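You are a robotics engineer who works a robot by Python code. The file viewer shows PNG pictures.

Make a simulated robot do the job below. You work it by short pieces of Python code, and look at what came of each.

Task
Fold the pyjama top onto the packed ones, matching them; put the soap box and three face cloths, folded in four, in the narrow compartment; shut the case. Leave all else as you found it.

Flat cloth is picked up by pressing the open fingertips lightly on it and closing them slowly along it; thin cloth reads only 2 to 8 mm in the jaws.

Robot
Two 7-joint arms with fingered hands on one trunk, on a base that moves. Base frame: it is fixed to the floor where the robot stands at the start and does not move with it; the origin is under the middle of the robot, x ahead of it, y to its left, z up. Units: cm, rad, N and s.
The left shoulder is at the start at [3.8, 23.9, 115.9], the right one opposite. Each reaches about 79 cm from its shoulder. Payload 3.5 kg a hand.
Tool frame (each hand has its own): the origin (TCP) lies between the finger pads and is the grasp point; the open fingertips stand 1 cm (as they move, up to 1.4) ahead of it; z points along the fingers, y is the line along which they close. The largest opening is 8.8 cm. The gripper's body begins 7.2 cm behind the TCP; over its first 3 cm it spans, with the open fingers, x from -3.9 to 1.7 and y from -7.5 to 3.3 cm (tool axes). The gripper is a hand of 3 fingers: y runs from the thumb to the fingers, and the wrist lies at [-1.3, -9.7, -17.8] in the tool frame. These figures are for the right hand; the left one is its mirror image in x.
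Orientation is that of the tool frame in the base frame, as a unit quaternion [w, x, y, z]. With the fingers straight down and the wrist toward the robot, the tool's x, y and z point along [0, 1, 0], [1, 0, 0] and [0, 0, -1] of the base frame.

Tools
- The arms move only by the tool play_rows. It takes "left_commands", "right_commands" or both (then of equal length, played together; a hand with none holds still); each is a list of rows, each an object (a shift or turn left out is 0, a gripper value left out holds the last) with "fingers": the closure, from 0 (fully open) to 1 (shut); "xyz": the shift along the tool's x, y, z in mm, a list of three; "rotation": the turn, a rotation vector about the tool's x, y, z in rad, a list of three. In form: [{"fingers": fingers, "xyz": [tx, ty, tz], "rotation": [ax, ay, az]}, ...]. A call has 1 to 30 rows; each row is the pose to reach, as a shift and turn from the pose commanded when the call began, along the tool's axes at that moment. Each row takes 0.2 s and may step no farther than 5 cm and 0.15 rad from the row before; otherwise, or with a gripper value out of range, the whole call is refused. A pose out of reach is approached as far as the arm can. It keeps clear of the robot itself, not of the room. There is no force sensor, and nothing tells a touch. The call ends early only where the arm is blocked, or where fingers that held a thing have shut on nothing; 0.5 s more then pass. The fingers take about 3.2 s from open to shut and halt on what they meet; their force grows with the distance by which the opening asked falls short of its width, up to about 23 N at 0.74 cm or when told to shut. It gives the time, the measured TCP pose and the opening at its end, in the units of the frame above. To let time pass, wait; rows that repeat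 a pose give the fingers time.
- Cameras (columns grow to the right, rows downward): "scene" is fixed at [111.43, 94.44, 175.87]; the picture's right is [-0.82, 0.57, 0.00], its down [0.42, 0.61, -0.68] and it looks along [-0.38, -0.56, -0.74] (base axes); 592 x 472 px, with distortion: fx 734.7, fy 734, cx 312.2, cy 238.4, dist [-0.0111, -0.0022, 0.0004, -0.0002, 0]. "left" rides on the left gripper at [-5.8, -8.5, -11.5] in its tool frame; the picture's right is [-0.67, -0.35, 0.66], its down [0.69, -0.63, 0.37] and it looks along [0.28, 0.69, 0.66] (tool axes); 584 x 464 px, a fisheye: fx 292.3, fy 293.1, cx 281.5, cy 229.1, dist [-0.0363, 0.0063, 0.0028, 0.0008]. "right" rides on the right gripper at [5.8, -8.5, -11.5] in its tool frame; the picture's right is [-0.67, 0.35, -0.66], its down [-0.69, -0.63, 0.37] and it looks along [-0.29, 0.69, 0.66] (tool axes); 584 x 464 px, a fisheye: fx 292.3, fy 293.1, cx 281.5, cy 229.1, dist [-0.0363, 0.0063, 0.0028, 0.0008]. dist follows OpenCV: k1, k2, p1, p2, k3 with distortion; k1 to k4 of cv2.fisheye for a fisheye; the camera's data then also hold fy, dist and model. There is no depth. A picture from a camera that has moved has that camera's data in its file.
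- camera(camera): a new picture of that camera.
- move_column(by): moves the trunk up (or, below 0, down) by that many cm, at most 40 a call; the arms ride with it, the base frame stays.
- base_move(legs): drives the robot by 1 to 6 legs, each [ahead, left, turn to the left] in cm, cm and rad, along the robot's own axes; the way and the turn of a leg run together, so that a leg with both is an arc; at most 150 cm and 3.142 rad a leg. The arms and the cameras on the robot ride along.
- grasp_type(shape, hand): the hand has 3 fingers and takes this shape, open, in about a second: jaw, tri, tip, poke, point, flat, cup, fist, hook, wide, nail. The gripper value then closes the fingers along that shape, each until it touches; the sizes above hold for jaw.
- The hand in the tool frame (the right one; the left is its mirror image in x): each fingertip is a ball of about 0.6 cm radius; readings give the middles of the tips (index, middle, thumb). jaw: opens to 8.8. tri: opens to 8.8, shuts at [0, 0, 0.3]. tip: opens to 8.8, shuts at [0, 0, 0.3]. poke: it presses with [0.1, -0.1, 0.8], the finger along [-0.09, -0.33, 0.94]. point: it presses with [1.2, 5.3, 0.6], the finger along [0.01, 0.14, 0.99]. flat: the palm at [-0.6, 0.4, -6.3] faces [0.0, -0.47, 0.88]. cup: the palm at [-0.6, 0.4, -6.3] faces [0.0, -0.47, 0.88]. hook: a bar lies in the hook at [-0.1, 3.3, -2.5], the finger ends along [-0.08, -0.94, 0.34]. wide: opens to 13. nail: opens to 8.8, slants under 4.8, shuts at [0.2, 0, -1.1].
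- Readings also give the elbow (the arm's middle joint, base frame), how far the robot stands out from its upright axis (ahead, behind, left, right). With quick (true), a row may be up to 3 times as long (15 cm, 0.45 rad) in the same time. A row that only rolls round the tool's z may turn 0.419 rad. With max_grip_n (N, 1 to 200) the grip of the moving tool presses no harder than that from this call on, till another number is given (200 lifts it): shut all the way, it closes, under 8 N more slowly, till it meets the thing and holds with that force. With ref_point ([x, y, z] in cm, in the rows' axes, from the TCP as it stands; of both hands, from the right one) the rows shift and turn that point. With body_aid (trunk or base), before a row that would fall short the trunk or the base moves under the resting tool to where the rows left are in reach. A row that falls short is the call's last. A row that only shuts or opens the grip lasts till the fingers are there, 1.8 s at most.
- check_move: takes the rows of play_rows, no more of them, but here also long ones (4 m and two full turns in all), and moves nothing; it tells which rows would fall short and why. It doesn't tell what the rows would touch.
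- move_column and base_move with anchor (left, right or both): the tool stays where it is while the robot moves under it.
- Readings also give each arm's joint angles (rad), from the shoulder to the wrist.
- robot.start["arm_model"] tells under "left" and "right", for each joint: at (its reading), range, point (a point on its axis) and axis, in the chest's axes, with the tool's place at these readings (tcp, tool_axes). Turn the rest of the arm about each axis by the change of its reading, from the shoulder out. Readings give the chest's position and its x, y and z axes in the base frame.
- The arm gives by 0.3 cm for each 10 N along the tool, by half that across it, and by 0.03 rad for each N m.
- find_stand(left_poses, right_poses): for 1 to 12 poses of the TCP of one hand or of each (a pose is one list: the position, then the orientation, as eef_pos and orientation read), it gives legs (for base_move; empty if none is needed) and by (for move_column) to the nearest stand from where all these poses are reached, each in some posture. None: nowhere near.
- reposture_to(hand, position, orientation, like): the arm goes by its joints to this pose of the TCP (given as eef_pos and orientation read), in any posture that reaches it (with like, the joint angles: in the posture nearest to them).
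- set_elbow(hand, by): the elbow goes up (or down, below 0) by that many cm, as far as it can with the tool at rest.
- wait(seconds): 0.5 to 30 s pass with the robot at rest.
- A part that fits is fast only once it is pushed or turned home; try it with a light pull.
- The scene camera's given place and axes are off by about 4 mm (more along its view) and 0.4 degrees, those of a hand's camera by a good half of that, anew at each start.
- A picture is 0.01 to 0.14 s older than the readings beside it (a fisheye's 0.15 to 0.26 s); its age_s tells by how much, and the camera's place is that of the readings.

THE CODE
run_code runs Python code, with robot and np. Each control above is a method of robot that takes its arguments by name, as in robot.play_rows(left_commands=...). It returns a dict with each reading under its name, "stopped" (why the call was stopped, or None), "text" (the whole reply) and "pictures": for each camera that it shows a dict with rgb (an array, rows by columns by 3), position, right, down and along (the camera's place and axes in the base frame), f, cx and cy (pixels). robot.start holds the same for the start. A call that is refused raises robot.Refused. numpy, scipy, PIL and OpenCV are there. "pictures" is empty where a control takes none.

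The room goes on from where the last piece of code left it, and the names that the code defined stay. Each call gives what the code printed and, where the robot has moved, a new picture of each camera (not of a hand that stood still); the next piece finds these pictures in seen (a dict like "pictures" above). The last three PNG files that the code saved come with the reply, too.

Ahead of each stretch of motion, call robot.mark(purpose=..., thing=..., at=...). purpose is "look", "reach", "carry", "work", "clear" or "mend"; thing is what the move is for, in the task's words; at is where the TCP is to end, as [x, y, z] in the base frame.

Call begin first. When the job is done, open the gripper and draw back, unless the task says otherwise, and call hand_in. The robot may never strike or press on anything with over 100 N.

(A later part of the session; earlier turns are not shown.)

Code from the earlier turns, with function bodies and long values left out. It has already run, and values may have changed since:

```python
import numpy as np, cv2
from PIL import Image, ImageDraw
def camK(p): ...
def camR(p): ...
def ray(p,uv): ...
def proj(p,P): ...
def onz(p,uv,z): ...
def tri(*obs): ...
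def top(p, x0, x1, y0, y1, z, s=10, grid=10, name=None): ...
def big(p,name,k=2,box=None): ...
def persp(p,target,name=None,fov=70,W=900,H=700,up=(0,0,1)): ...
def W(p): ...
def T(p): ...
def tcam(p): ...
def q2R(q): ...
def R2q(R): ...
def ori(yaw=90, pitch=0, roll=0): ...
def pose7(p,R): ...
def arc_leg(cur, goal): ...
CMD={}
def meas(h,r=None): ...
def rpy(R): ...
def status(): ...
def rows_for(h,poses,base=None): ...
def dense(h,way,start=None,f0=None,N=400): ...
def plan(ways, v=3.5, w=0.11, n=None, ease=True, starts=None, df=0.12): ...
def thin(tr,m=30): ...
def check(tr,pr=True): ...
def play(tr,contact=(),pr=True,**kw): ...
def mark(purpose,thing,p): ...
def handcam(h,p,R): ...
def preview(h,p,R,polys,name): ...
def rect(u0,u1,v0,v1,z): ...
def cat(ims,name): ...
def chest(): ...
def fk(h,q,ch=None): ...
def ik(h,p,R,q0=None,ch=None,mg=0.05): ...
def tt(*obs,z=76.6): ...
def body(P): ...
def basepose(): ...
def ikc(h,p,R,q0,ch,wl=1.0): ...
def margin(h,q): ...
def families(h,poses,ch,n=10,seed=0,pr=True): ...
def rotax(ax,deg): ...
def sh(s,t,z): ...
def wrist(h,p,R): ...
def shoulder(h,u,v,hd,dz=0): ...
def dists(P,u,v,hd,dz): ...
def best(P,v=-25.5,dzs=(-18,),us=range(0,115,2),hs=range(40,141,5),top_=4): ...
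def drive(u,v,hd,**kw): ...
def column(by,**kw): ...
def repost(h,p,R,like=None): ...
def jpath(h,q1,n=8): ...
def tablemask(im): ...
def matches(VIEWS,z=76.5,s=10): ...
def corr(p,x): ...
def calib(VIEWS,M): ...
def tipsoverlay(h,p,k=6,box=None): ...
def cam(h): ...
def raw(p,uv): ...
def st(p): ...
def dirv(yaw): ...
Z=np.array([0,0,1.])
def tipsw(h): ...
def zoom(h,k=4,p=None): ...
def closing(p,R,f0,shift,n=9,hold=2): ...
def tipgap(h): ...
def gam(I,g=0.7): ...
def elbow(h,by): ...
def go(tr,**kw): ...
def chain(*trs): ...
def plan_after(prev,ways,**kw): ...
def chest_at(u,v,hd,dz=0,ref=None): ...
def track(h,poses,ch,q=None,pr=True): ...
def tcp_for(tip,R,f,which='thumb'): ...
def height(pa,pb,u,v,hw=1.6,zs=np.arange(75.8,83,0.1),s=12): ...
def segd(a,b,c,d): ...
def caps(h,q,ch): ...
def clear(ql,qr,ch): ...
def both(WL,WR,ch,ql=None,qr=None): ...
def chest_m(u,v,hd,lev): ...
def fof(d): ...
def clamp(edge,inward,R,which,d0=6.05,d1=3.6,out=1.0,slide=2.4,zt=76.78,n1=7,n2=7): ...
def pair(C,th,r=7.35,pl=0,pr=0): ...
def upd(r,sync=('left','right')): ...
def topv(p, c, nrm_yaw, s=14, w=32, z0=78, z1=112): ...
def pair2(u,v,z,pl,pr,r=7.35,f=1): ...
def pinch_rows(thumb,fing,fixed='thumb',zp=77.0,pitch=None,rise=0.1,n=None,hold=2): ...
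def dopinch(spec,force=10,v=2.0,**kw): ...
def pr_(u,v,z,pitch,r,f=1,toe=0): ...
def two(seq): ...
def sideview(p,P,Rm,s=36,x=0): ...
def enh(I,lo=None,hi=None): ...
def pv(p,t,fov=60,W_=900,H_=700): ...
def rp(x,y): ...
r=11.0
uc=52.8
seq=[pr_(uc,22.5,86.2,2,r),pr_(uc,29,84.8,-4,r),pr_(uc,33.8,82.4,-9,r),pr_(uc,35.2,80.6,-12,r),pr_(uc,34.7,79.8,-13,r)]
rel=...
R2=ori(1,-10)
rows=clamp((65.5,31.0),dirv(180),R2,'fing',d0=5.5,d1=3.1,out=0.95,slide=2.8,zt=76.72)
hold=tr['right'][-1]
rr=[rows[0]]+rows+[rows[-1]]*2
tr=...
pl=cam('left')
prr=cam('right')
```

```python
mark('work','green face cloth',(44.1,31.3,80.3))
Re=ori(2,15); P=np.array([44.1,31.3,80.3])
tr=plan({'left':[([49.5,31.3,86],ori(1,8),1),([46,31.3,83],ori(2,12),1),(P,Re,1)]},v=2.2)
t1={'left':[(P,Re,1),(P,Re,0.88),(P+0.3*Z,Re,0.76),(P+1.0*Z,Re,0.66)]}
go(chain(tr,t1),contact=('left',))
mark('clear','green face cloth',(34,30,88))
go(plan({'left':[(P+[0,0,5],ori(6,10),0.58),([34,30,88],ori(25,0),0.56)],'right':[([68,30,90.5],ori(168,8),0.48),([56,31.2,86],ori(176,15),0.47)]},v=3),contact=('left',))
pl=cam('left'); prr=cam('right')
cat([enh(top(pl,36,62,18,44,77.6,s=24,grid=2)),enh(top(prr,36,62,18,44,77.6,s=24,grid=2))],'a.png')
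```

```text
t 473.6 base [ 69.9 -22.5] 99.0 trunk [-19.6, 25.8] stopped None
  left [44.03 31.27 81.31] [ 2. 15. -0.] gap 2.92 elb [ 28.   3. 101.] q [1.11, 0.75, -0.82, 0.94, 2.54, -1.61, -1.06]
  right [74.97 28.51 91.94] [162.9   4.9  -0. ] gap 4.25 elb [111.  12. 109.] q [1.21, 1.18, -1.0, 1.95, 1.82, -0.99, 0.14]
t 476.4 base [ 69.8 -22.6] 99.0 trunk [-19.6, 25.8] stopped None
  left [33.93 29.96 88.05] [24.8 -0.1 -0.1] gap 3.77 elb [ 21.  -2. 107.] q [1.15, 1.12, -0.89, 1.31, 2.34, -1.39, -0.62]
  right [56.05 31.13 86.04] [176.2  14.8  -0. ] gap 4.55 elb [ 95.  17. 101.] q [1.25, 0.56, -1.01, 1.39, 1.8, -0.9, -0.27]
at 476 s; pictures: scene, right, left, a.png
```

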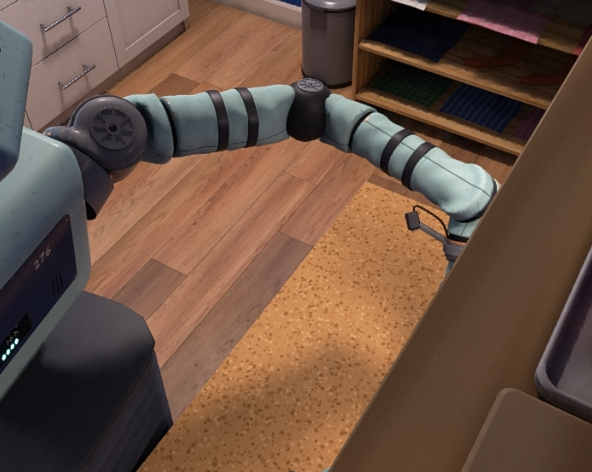

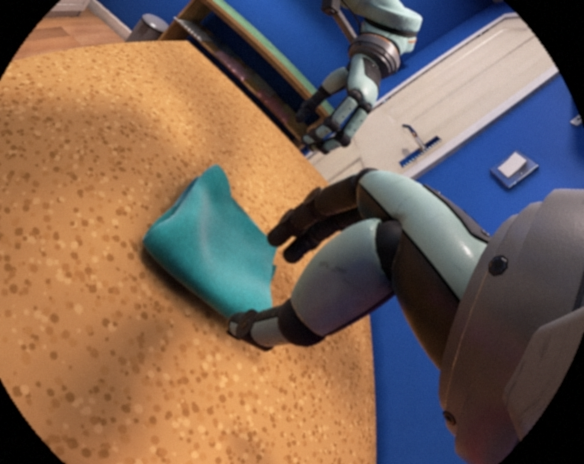

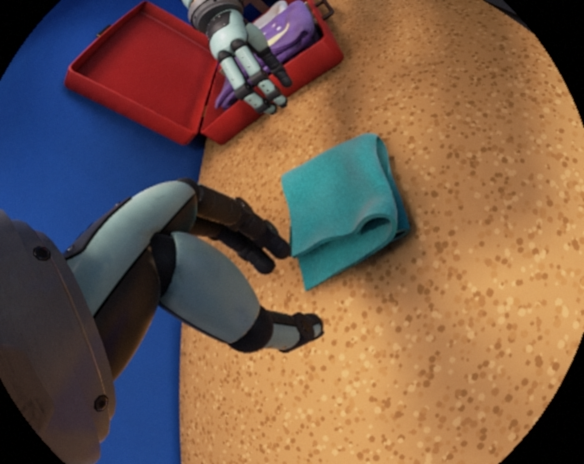

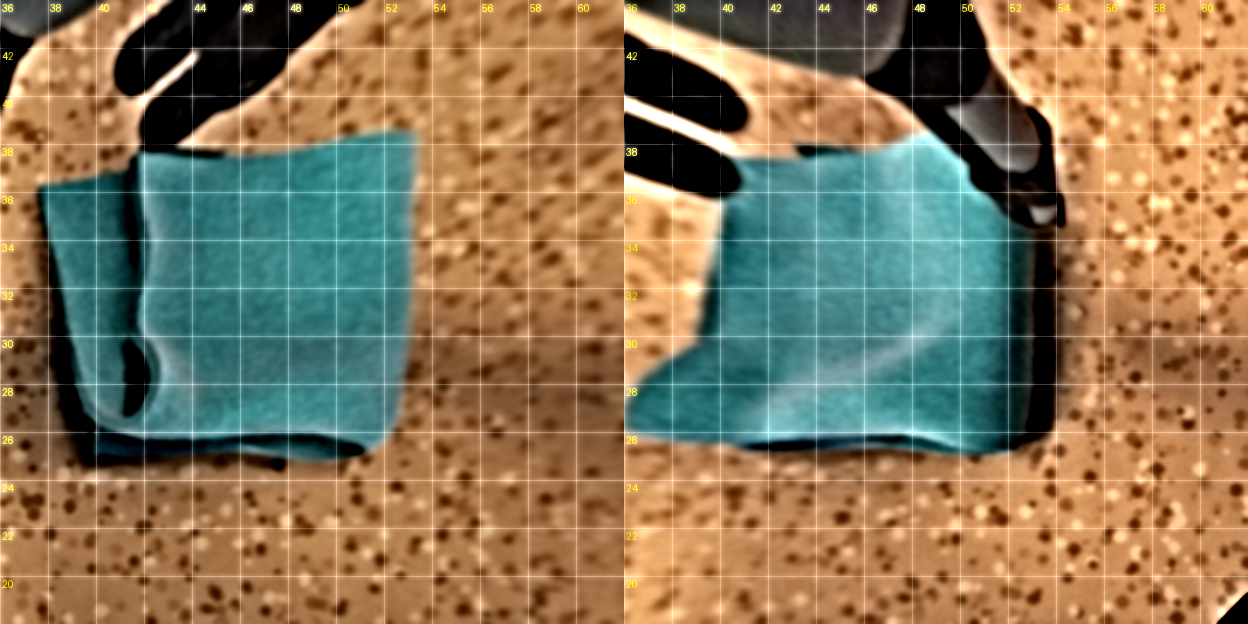

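```python
R2=ori(177,19)
rows=clamp((53.15,31.7),dirv(177),R2,'thumb',d0=6.3,d1=3.2,out=0.9,slide=2.45,zt=76.72)
mark('reach','green face cloth',rows[-1][0])
tr=plan({'right':[(rows[0][0]+3*Z,R2,rows[0][2]),rows[0]]},v=2.2)
tr=chain(tr,{'right':[rows[0]]+rows+[rows[-1]]*2})
go(tr,contact=('right',),max_grip_n=12)
print(tipgap('right'),tipsw('right'))
pl=cam('left')
cat([zoom('right',3),gam(pv(pl,[46,31,78],45,630,630)),enh(top(pl,35,56,21,42,77.6,s=30,grid=2))],'a.png')
```

```text
t 481.8 base [ 69.8 -22.6] 99.0 trunk [-19.6, 25.8] stopped None
  left [33.94 29.93 88.07] [24.8 -0.1 -0.1] gap 3.77 elb [ 21.  -2. 107.] q [1.15, 1.12, -0.89, 1.3, 2.34, -1.39, -0.62]
  right [50.1  31.87 77.68] [177.1  19.1   0.2] gap 1.37 elb [87. 14. 96.] q [1.17, 0.24, -0.92, 0.95, 1.86, -0.82, -0.71]
[2.03 2.47] [[48.97, 31.43, 77.79], [48.86, 32.96, 77.84], [50.9, 31.69, 77.24]]
at 482 s; pictures: scene, right, a.png
```

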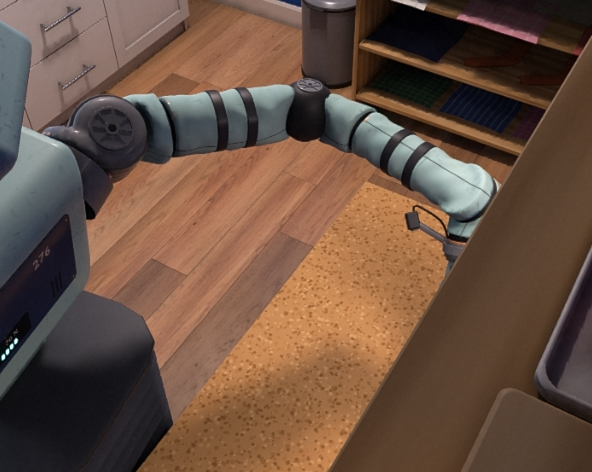

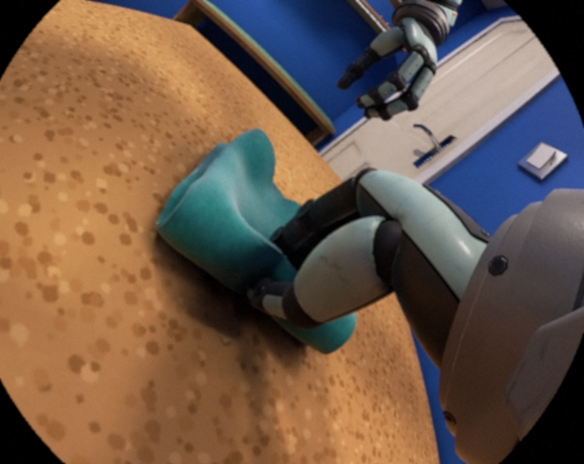

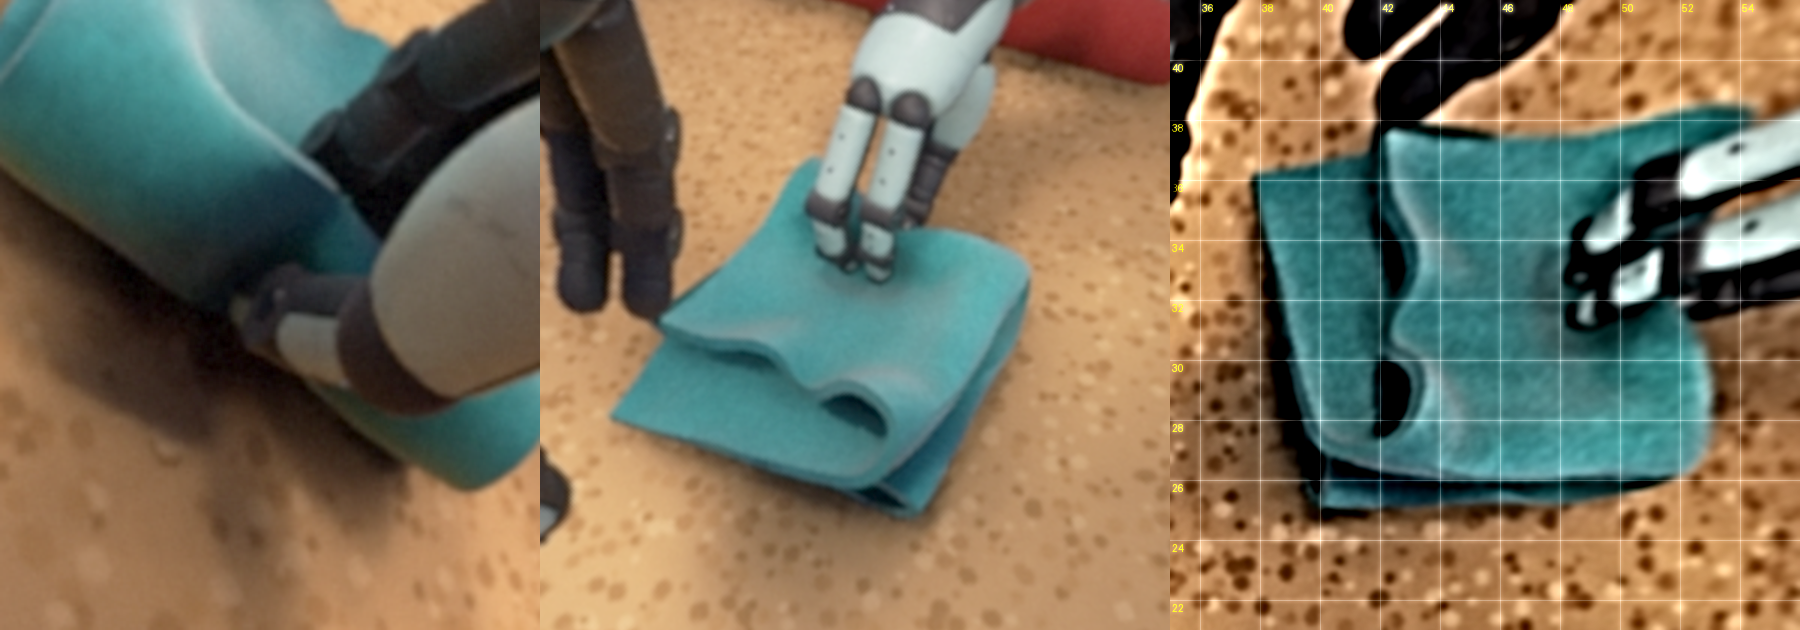

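```python
mark('carry','green face cloth',(105.6,48,96.5))
t0=plan({'right':[([50.2,31.9,81],ori(177,15),1),([50,31.9,87],ori(174,8),1),([52,32,95.5],ori(160,6),1),([61,33,101],ori(135,8),1)]},v=2.8)
go(t0,contact=('right',))
trA=plan({'right':[([76,36,101.5],ori(112,10),1),([94,42,101],ori(96,16),1),([104.5,47,99.5],ori(90,23),1),([105.6,48,96.5],ori(90,25),1)],
          'left':[([42,28,89],ori(32,0),0.56),([55,25,91],ori(42,0),0.58),([66,23,93],ori(48,0),0.6),([70,22,94],ori(50,0),0.6)]},v=3.5)
go(trA,contact=('right',))
prr=cam('right'); pl=cam('left')
pp=persp(pl,[106,44,86],None,35,774,774)
cat([gam(Image.fromarray(prr['rgb']).crop((60,120,420,464)).resize((810,774),Image.BICUBIC)),gam(Image.fromarray(pp['rgb']))],'a.png')
```

```text
t 485.0 base [ 69.9 -22.5] 99.0 trunk [-19.6, 25.8] stopped None
  left [33.97 29.99 88.03] [24.8 -0.1 -0.1] gap 3.77 elb [ 21.  -2. 107.] q [1.15, 1.12, -0.89, 1.31, 2.34, -1.39, -0.62]
  right [ 60.97  32.99 100.99] [135.2   8.    0.2] gap 1.18 elb [ 99.  19. 116.] q [1.7, 0.83, -1.22, 1.76, 1.47, -1.19, 1.13]
t 488.7 base [ 69.9 -22.5] 99.0 trunk [-19.6, 25.8] stopped None
  left [70.1  21.91 94.01] [49.8  0.1  0.1] gap 3.55 elb [ 35.  10. 111.] q [1.57, 0.64, -1.21, 1.98, 1.42, -1.38, 1.27]
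  right [105.75  47.97  96.28] [89.9 24.6  0.2] gap 1.18 elb [118.   5. 115.] q [1.2, 1.55, -1.19, 1.61, 0.86, -0.62, 1.32]
at 489 s; pictures: scene, right, left, a.png
```

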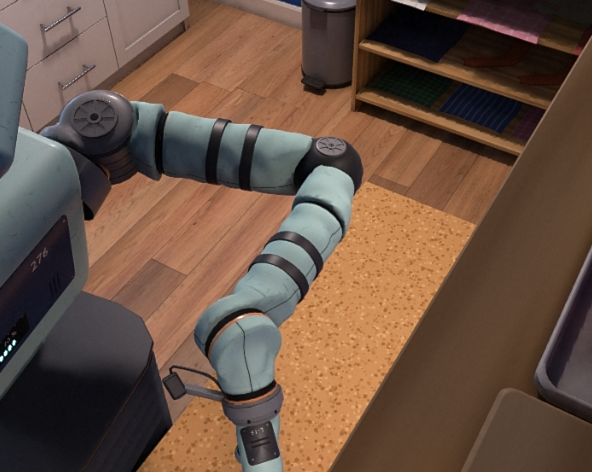

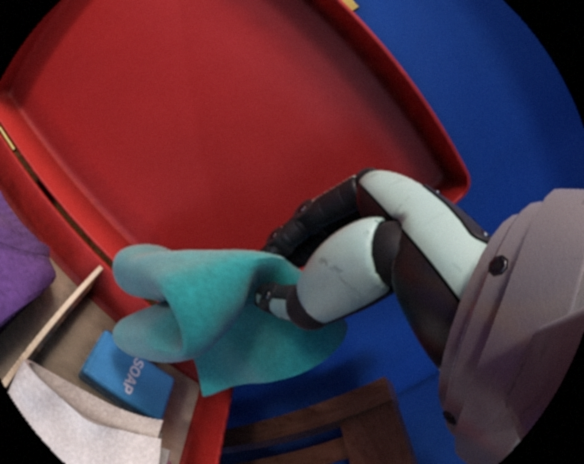

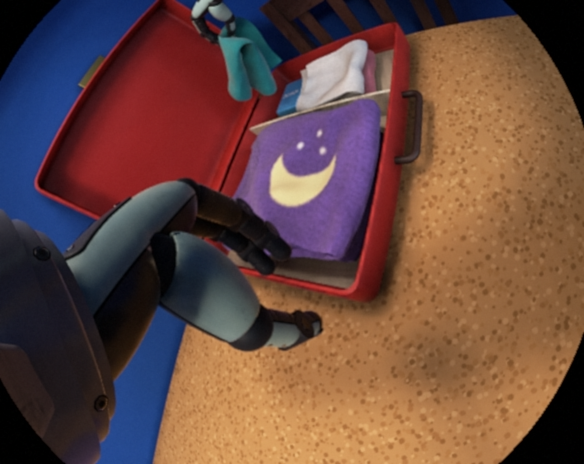

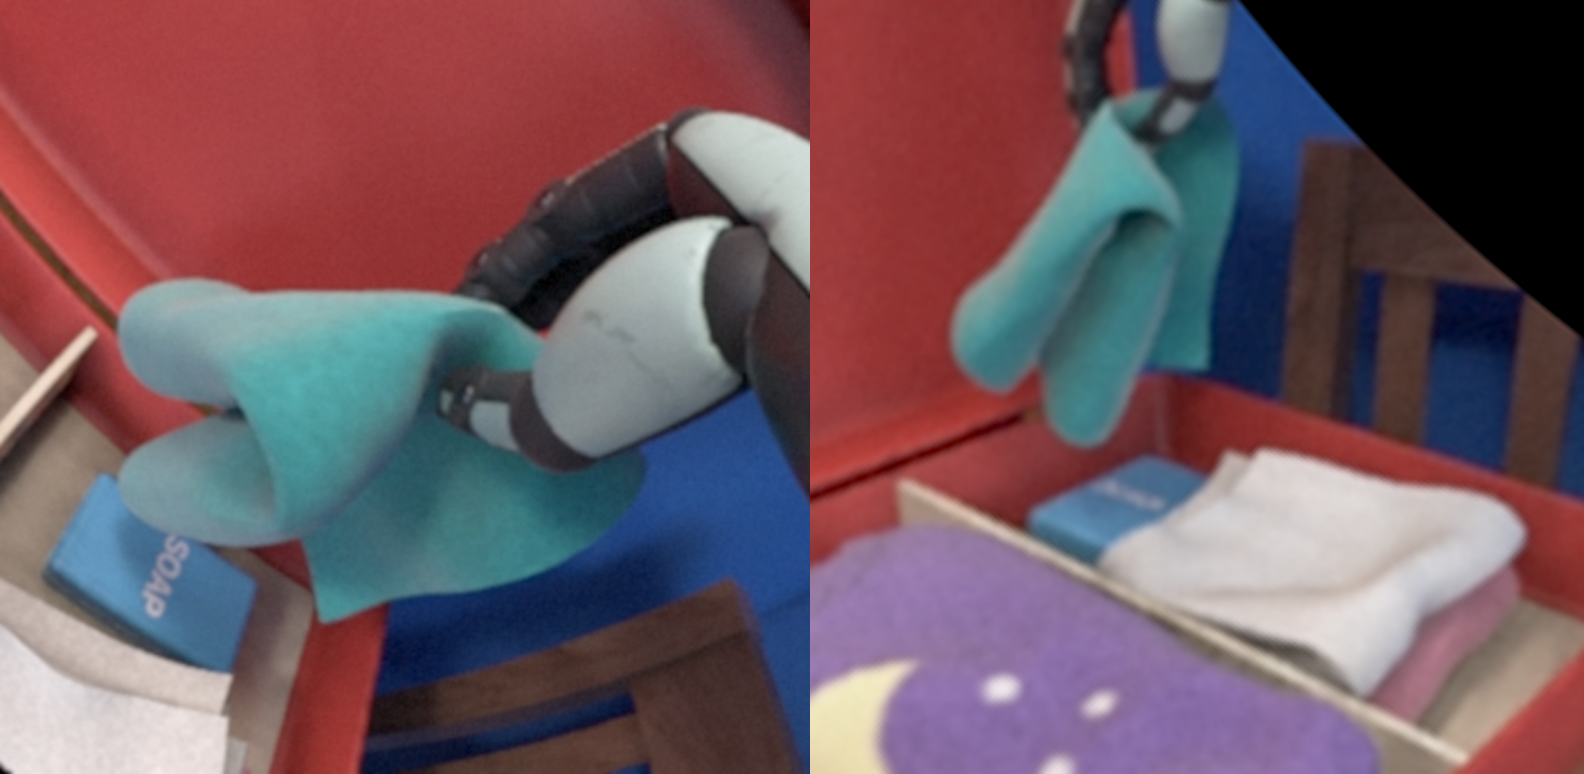

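```python
for n,a,b in [('near-left lobe',rp(135,490),(270,435)),('near-right',rp(322,620),(398,368)),('far-left lobe',rp(135,330),(170,370)),('spine-right',rp(640,480),(420,120)),('spine-left',rp(255,440),(340,210)),('white far-right corner',rp(228,715),(450,450)),('white far-left',rp(-30,530),(295,560))]:
    print(n,tri((prr,a),(pp,np.array(b,float))))
```

```text
near-left lobe (array([102.88,  47.97,  83.56]), [0.11, 0.11])
near-right (array([110.58,  47.25,  84.74]), [0.09, 0.09])
far-left lobe (array([99.6 , 50.6 , 86.92]), [0.02, 0.02])
spine-right (array([113.29,  48.87,  96.16]), [0.4, 0.4])
spine-left (array([102.88,  43.61,  94.34]), [0.03, 0.03])
white far-right corner (array([109.45,  43.05,  82.13]), [0.13, 0.13])
white far-left (array([99.33, 43.37, 80.68]), [0.24, 0.24])
at 489 s; pictures: none, as the robot has not moved
```

```python
mark('carry','green face cloth',(105.4,31.5,83.4))
trB=plan({'right':[([105.5,48.6,93.6],ori(87,25),1),([105.4,47.3,92.2],ori(85,25),1),([105.4,43.3,90],ori(85,24),1),([105.4,38,86.8],ori(85,19),1),([105.4,33.8,84.5],ori(86,13),1),([105.4,31.4,83.3],ori(86,10),1)]},v=1.8)
go(trB,contact=('right',))
prr=cam('right'); pl=cam('left')
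cat([gam(Image.fromarray(prr['rgb']).crop((60,80,420,424)).resize((810,774),Image.BICUBIC)),gam(pv(pl,[106,38,82],35,774,774))],'a.png')
```

```text
t 492.8 base [ 69.9 -22.5] 99.0 trunk [-19.6, 25.8] stopped None
  left [70.13 22.01 94.05] [49.7  0.1  0.1] gap 3.55 elb [ 35.  10. 111.] q [1.58, 0.64, -1.22, 1.97, 1.43, -1.38, 1.27]
  right [105.36  31.4   83.12] [85.9  9.9  0. ] gap 1.0 elb [121.  -0. 115.] q [0.82, 1.72, -1.19, 2.08, 0.59, -0.8, 1.84]
at 493 s; pictures: scene, right, a.png
```

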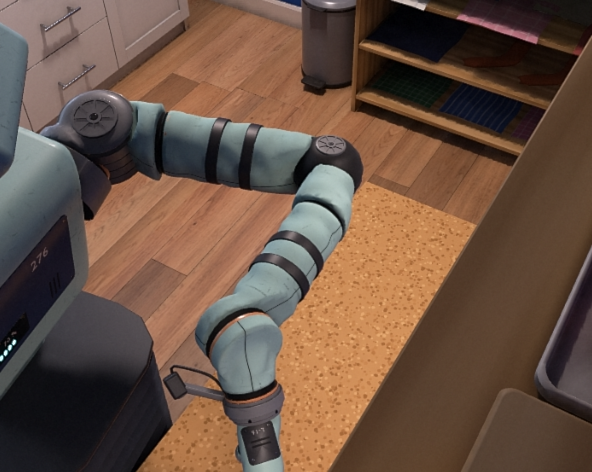

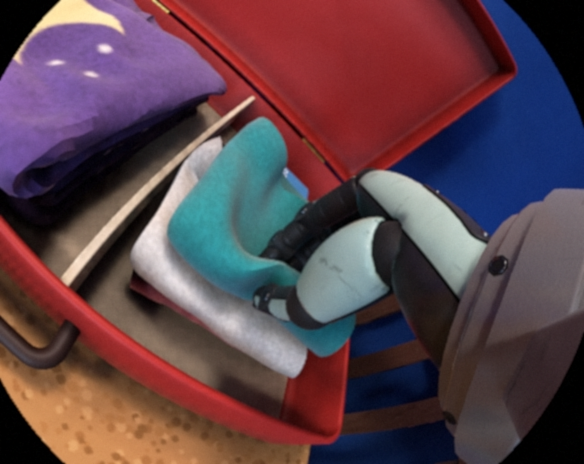

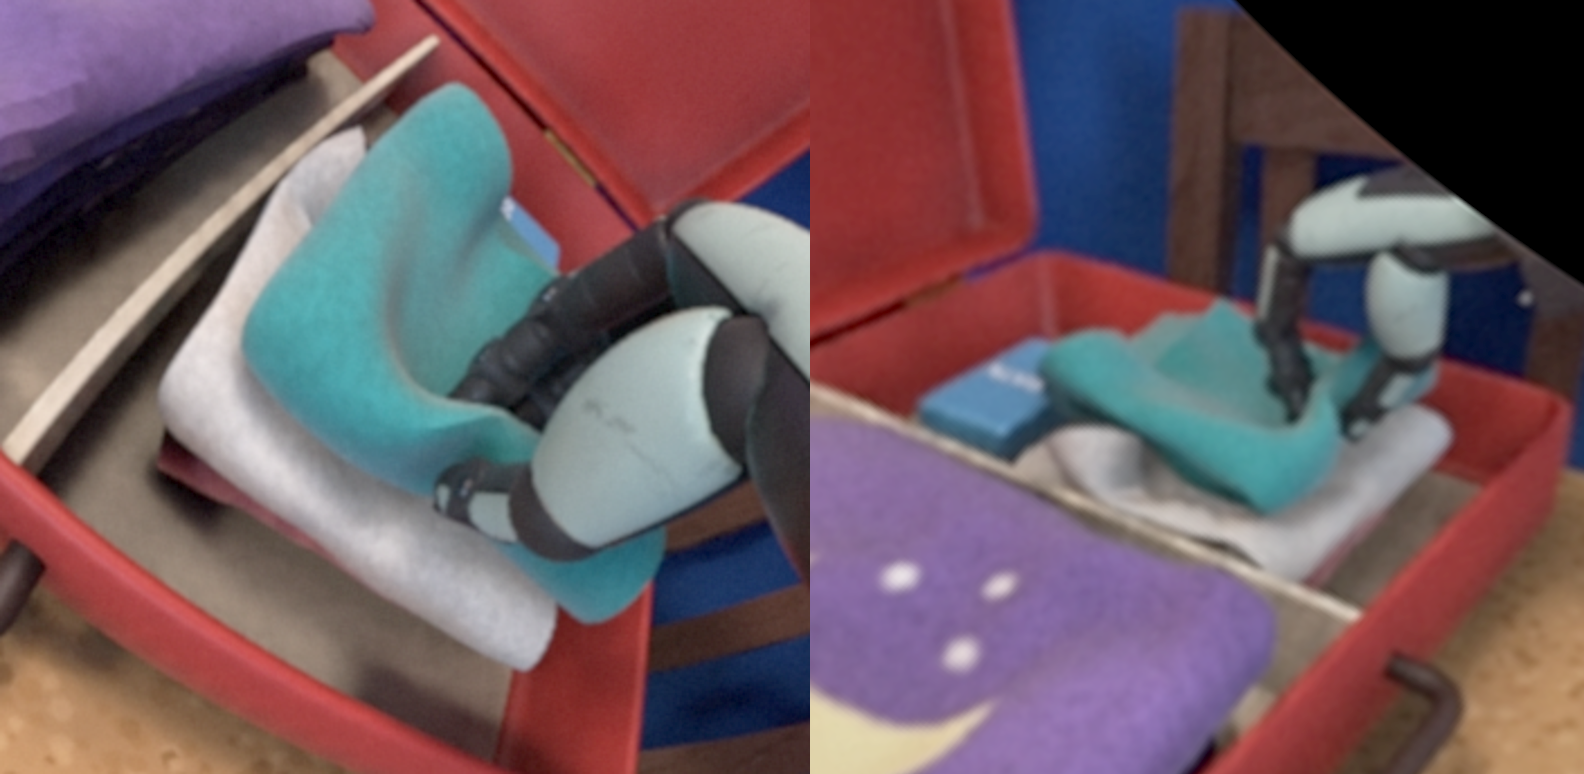

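```python
mark('clear','green face cloth',(104,34,92))
P=CMD['right'][0].copy(); Re=ori(86,10)
t1={'right':[(P,Re,0.84),(P+0.2*Z,Re,0.73),(P+[0,0.1,0.9],Re,0.64)]}
tr=chain(t1,plan_after(t1,{'right':[(P+[0,0.3,4.5],ori(87,7),0.6),([104,34,92.5],ori(90,0),0.6)]},v=2.6))
go(tr,contact=('right',))
prr=cam('right'); pl=cam('left')
cat([enh(top(prr,94,118,22,56,82.5,s=22,grid=2)),gam(pv(pl,[106,38,82],30,900,748))],'a.png')
```

```text
t 495.3 base [ 69.9 -22.5] 99.0 trunk [-19.6, 25.8] stopped None
  left [70.12 22.   94.05] [49.7  0.1  0.1] gap 3.55 elb [ 35.  10. 111.] q [1.58, 0.64, -1.22, 1.97, 1.43, -1.38, 1.27]
  right [103.95  33.95  92.28] [90.  -0.3  0.2] gap 3.29 elb [120.   0. 118.] q [1.11, 1.76, -1.12, 1.97, 1.43, -0.96, 1.18]
at 495 s; pictures: scene, right, a.png
```

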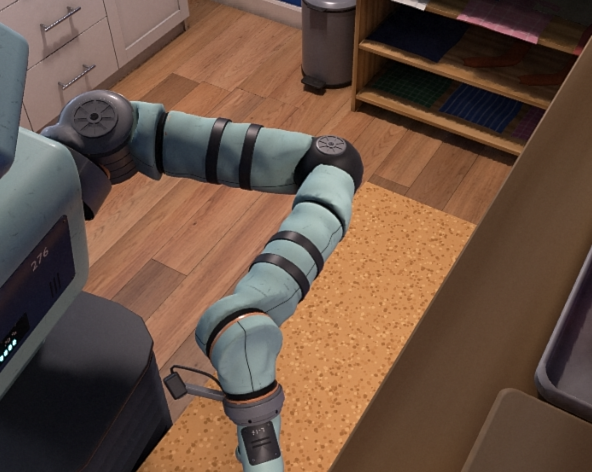

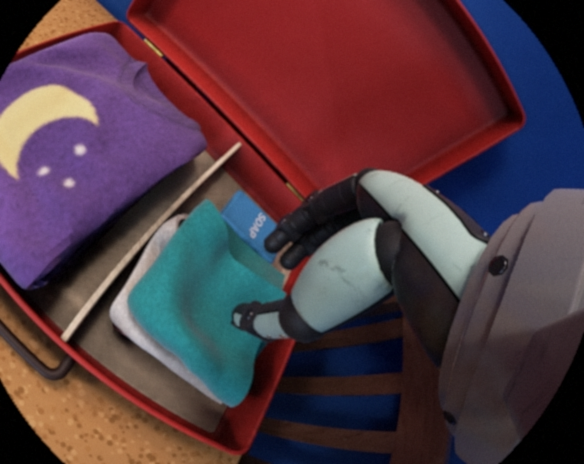

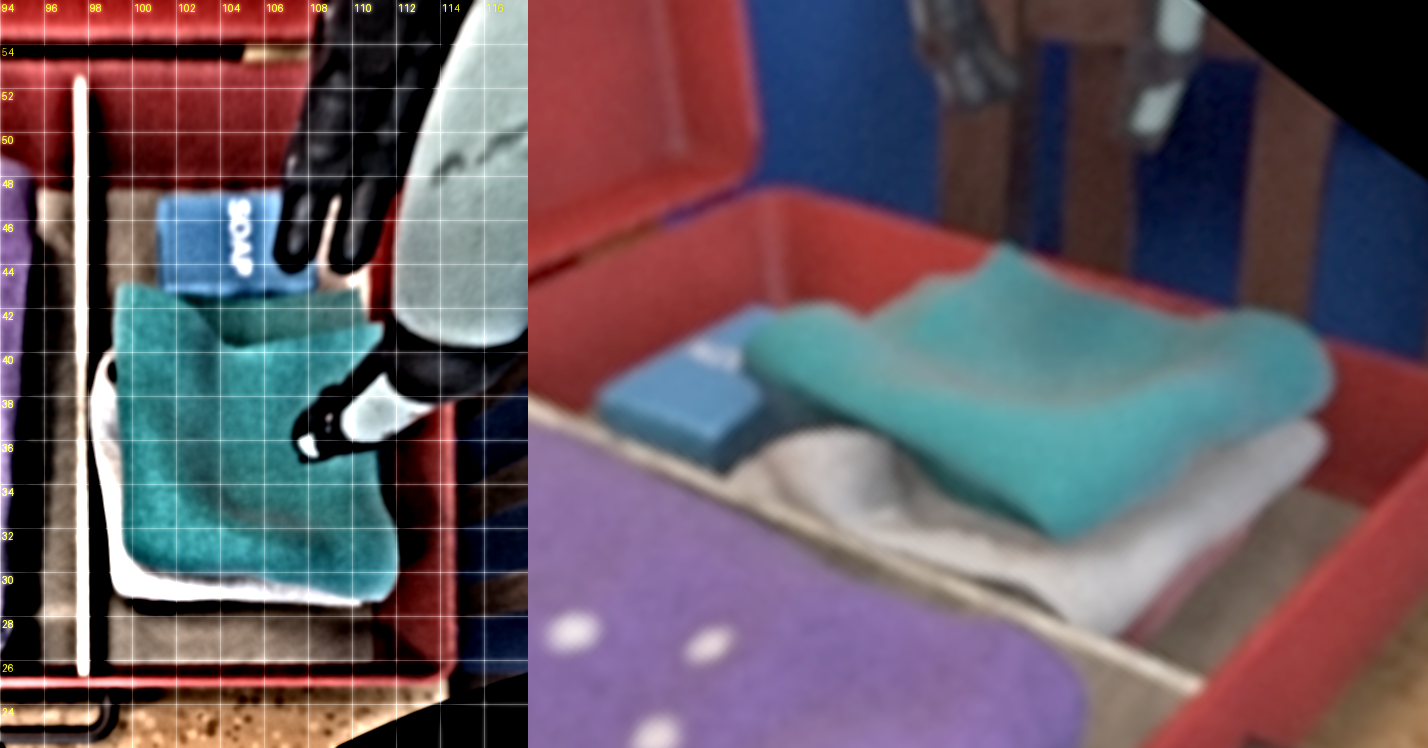

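```python
pp=persp(pl,[106,38,82],None,30,900,748)
def tp(uv,z=82.5): return proj(prr,[uv[0],uv[1],z])[0]
for n,a,b in [('green far-left',(99.5,43.0),(245,318)),('green far-right top',(111.3,41.3),(477,243)),('green spine-right',(111.8,29.8),(780,345)),('green spine-left',(100,30.3),(545,490)),('white hump',(98.6,38.5),(300,435)),('white far-left',(99,40),(205,480))]:
    print(n,tri((prr,tp(a)),(pp,np.array(b,float))))
print([(uv,height(pl,prr,*uv,hw=1.3,zs=np.arange(79,87,0.1))) for uv in [(102,34),(105,34),(101.5,39),(105,38),(109,32)]])
cat([gam(pv(prr,[100,38,81],30,800,700)),enh(pv(pl,[101,39,82],18,800,700))],'a.png')
```

```text
green far-left (array([99.38, 40.13, 85.89]), [0.06, 0.06])
green far-right top (array([110.16,  39.91,  84.4 ]), [0.02, 0.02])
green spine-right (array([111.3 ,  29.68,  83.27]), [0.05, 0.05])
green spine-left (array([99.81, 30.3 , 83.61]), [0.27, 0.27])
white hump (array([98.65, 37.79, 83.4 ]), [0.14, 0.14])
white far-left (array([99.  , 41.58, 80.34]), [0.1, 0.1])
[((102, 34), (84.4, 0.65)), ((105, 34), (81.8, 0.39)), ((101.5, 39), (82.4, 0.41)), ((105, 38), (79.4, 0.6)), ((109, 32), (80.8, 0.58))]
at 495 s; pictures: a.png
```

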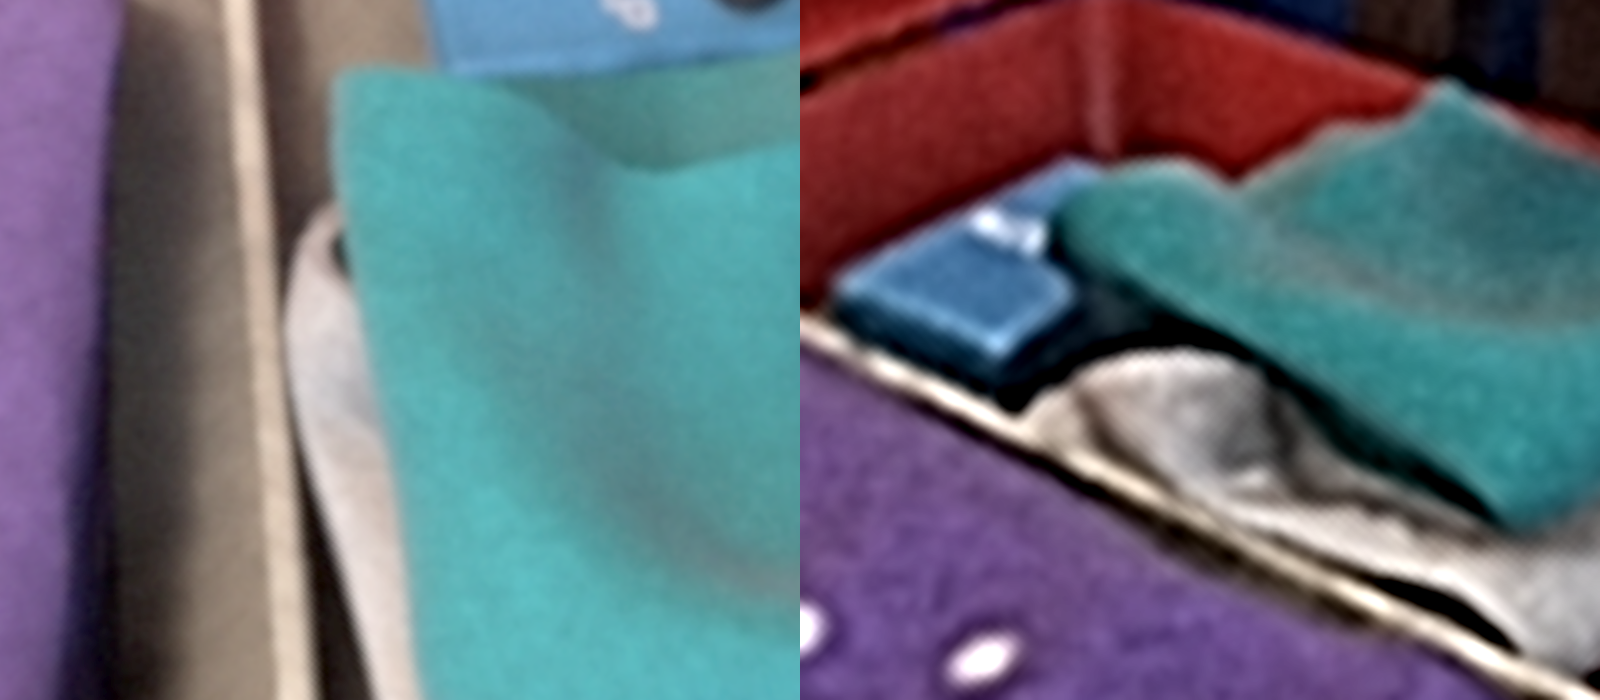

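```python
mark('mend','face cloths',(102,41,82.1))
Rs=ori(90,0); fs=fof(3.6)
tr=plan({'right':[([102,35.8,87.5],Rs,fs),([102,35.8,83.3],Rs,fs)]},v=2.2)
t2=plan_after(tr,{'right':[([102,37.5,82.7],Rs,fs),([102,40.3,82.2],Rs,fs)]},v=0.7)
t3=plan_after(t2,{'right':[([102,40.3,85.5],Rs,fs),([104,36,92],Rs,0.6)]},v=2.4)
go(chain(tr,t2,t3),contact=('right',))
prr=cam('right'); pl=cam('left')
cat([enh(top(prr,94,118,22,56,82.5,s=22,grid=2)),gam(pv(pl,[106,38,82],30,900,748))],'a.png')
```

```text
t 500.1 base [ 69.9 -22.5] 99.0 trunk [-19.6, 25.8] stopped None
  left [70.12 21.99 94.06] [49.7  0.1  0.1] gap 3.55 elb [ 35.  10. 111.] q [1.58, 0.64, -1.22, 1.97, 1.43, -1.38, 1.27]
  right [103.95  35.99  91.86] [90.  -0.1  0.1] gap 3.33 elb [119.   2. 117.] q [1.14, 1.7, -1.14, 1.88, 1.44, -0.96, 1.15]
at 500 s; pictures: scene, right, a.png
```

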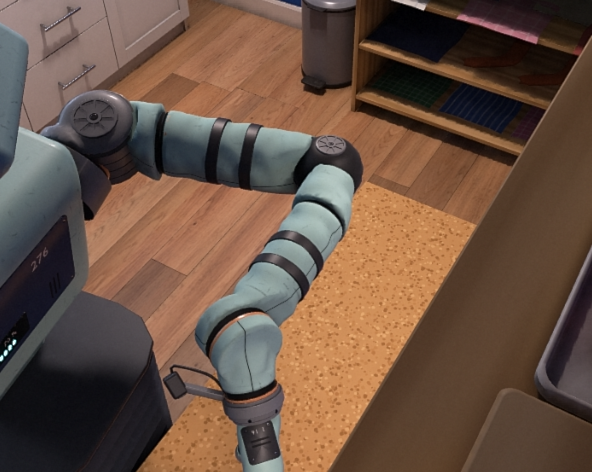

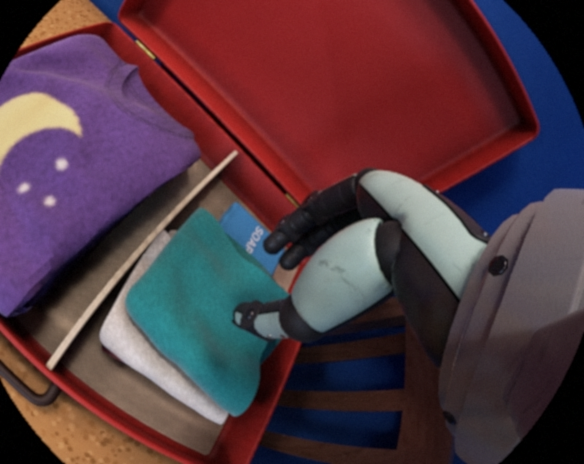

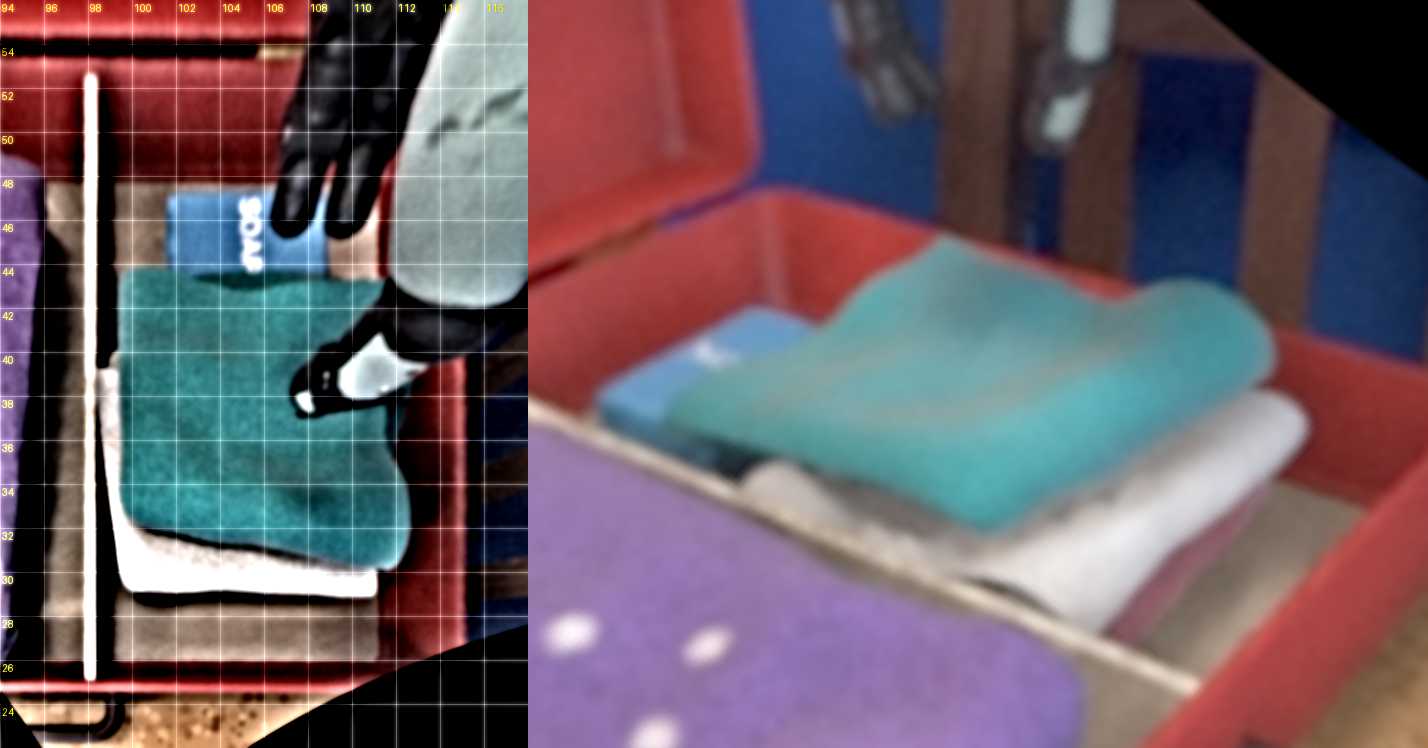

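```python
pp=persp(pl,[106,38,82],None,30,900,748)
for n,a,b in [('green far-left',(99.6,43.7),(150,405)),('green far-right top',(111.3,43.1),(420,238)),('green spine-right',(112.2,31),(720,310)),('green spine-left',(100.2,32.3),(470,490)),('white far-left',(98.6,39.2),(235,468)),('white spine-left',(99.5,29.3),(550,600))]:
    print(n,tri((prr,tp(a)),(pp,np.array(b,float))))
cat([gam(pv(prr,[100,38,81],30,800,700)),enh(pv(pl,[101,39,82],18,800,700))],'a.png')
```

```text
green far-left (array([99.63, 44.36, 81.69]), [0.03, 0.03])
green far-right top (array([110.47,  42.28,  83.82]), [0.15, 0.15])
green spine-right (array([110.77,  31.04,  84.3 ]), [0.43, 0.43])
green spine-left (array([100.01,  32.59,  82.68]), [0.37, 0.37])
white far-left (array([98.55, 39.87, 81.55]), [0.13, 0.13])
white spine-left (array([99.42, 29.73, 80.79]), [0.32, 0.32])
at 500 s; pictures: a.png
```

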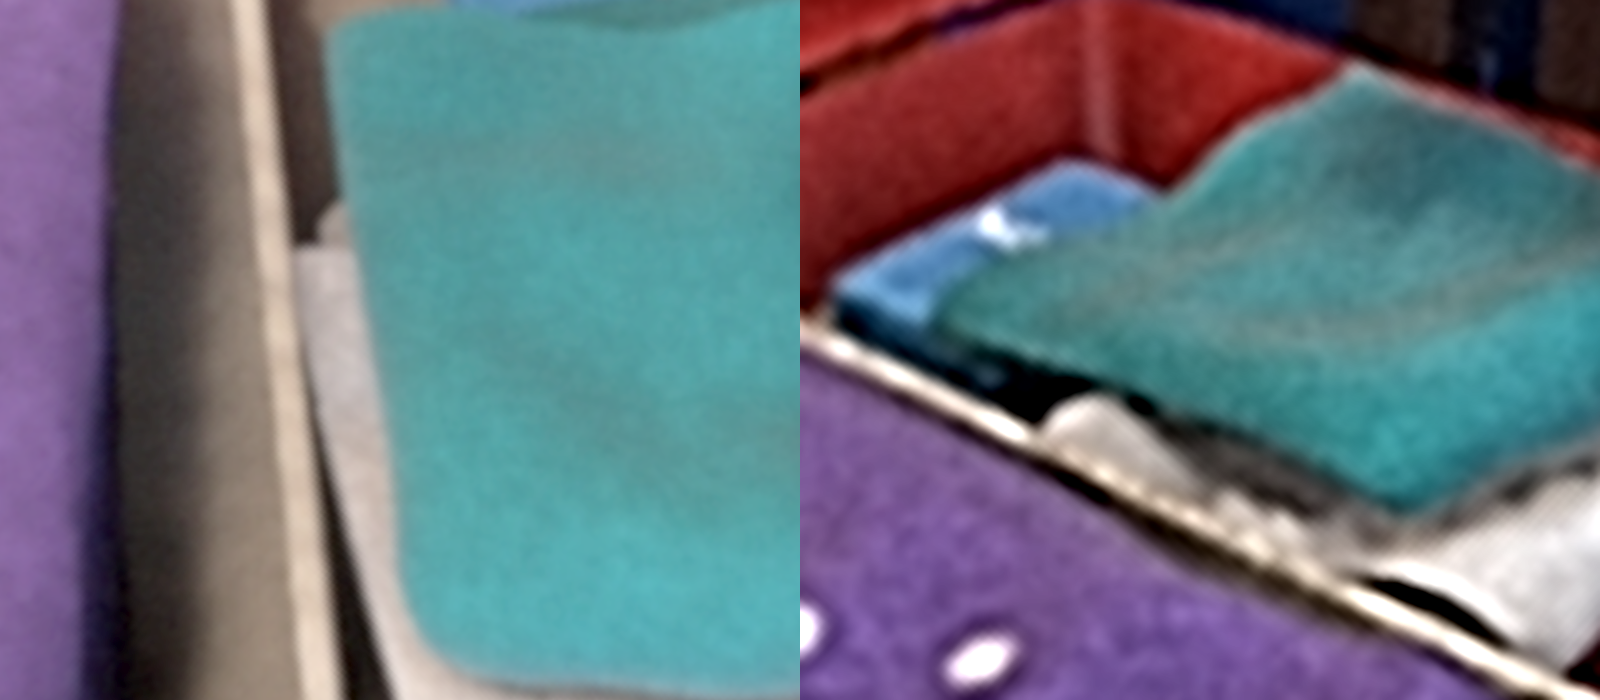

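```python
pa=persp(pl,[93,59,112],None,22,800,600); 
print(pl['position'],prr['position'])
print(proj(prr,[93,59,112]),proj(pl,[93,59,112]))
cat([gam(Image.fromarray(pa['rgb'])),gam(pv(pl,[93,57,98],60,800,600))],'a.png')
```

```text
[ 69.29430089  11.51262397 105.46644049] [ 98.61333623  27.446801   103.39007697]
[[420.27988157 -58.53417882]] [[94.6265567  69.86541347]]
at 500 s; pictures: a.png
```

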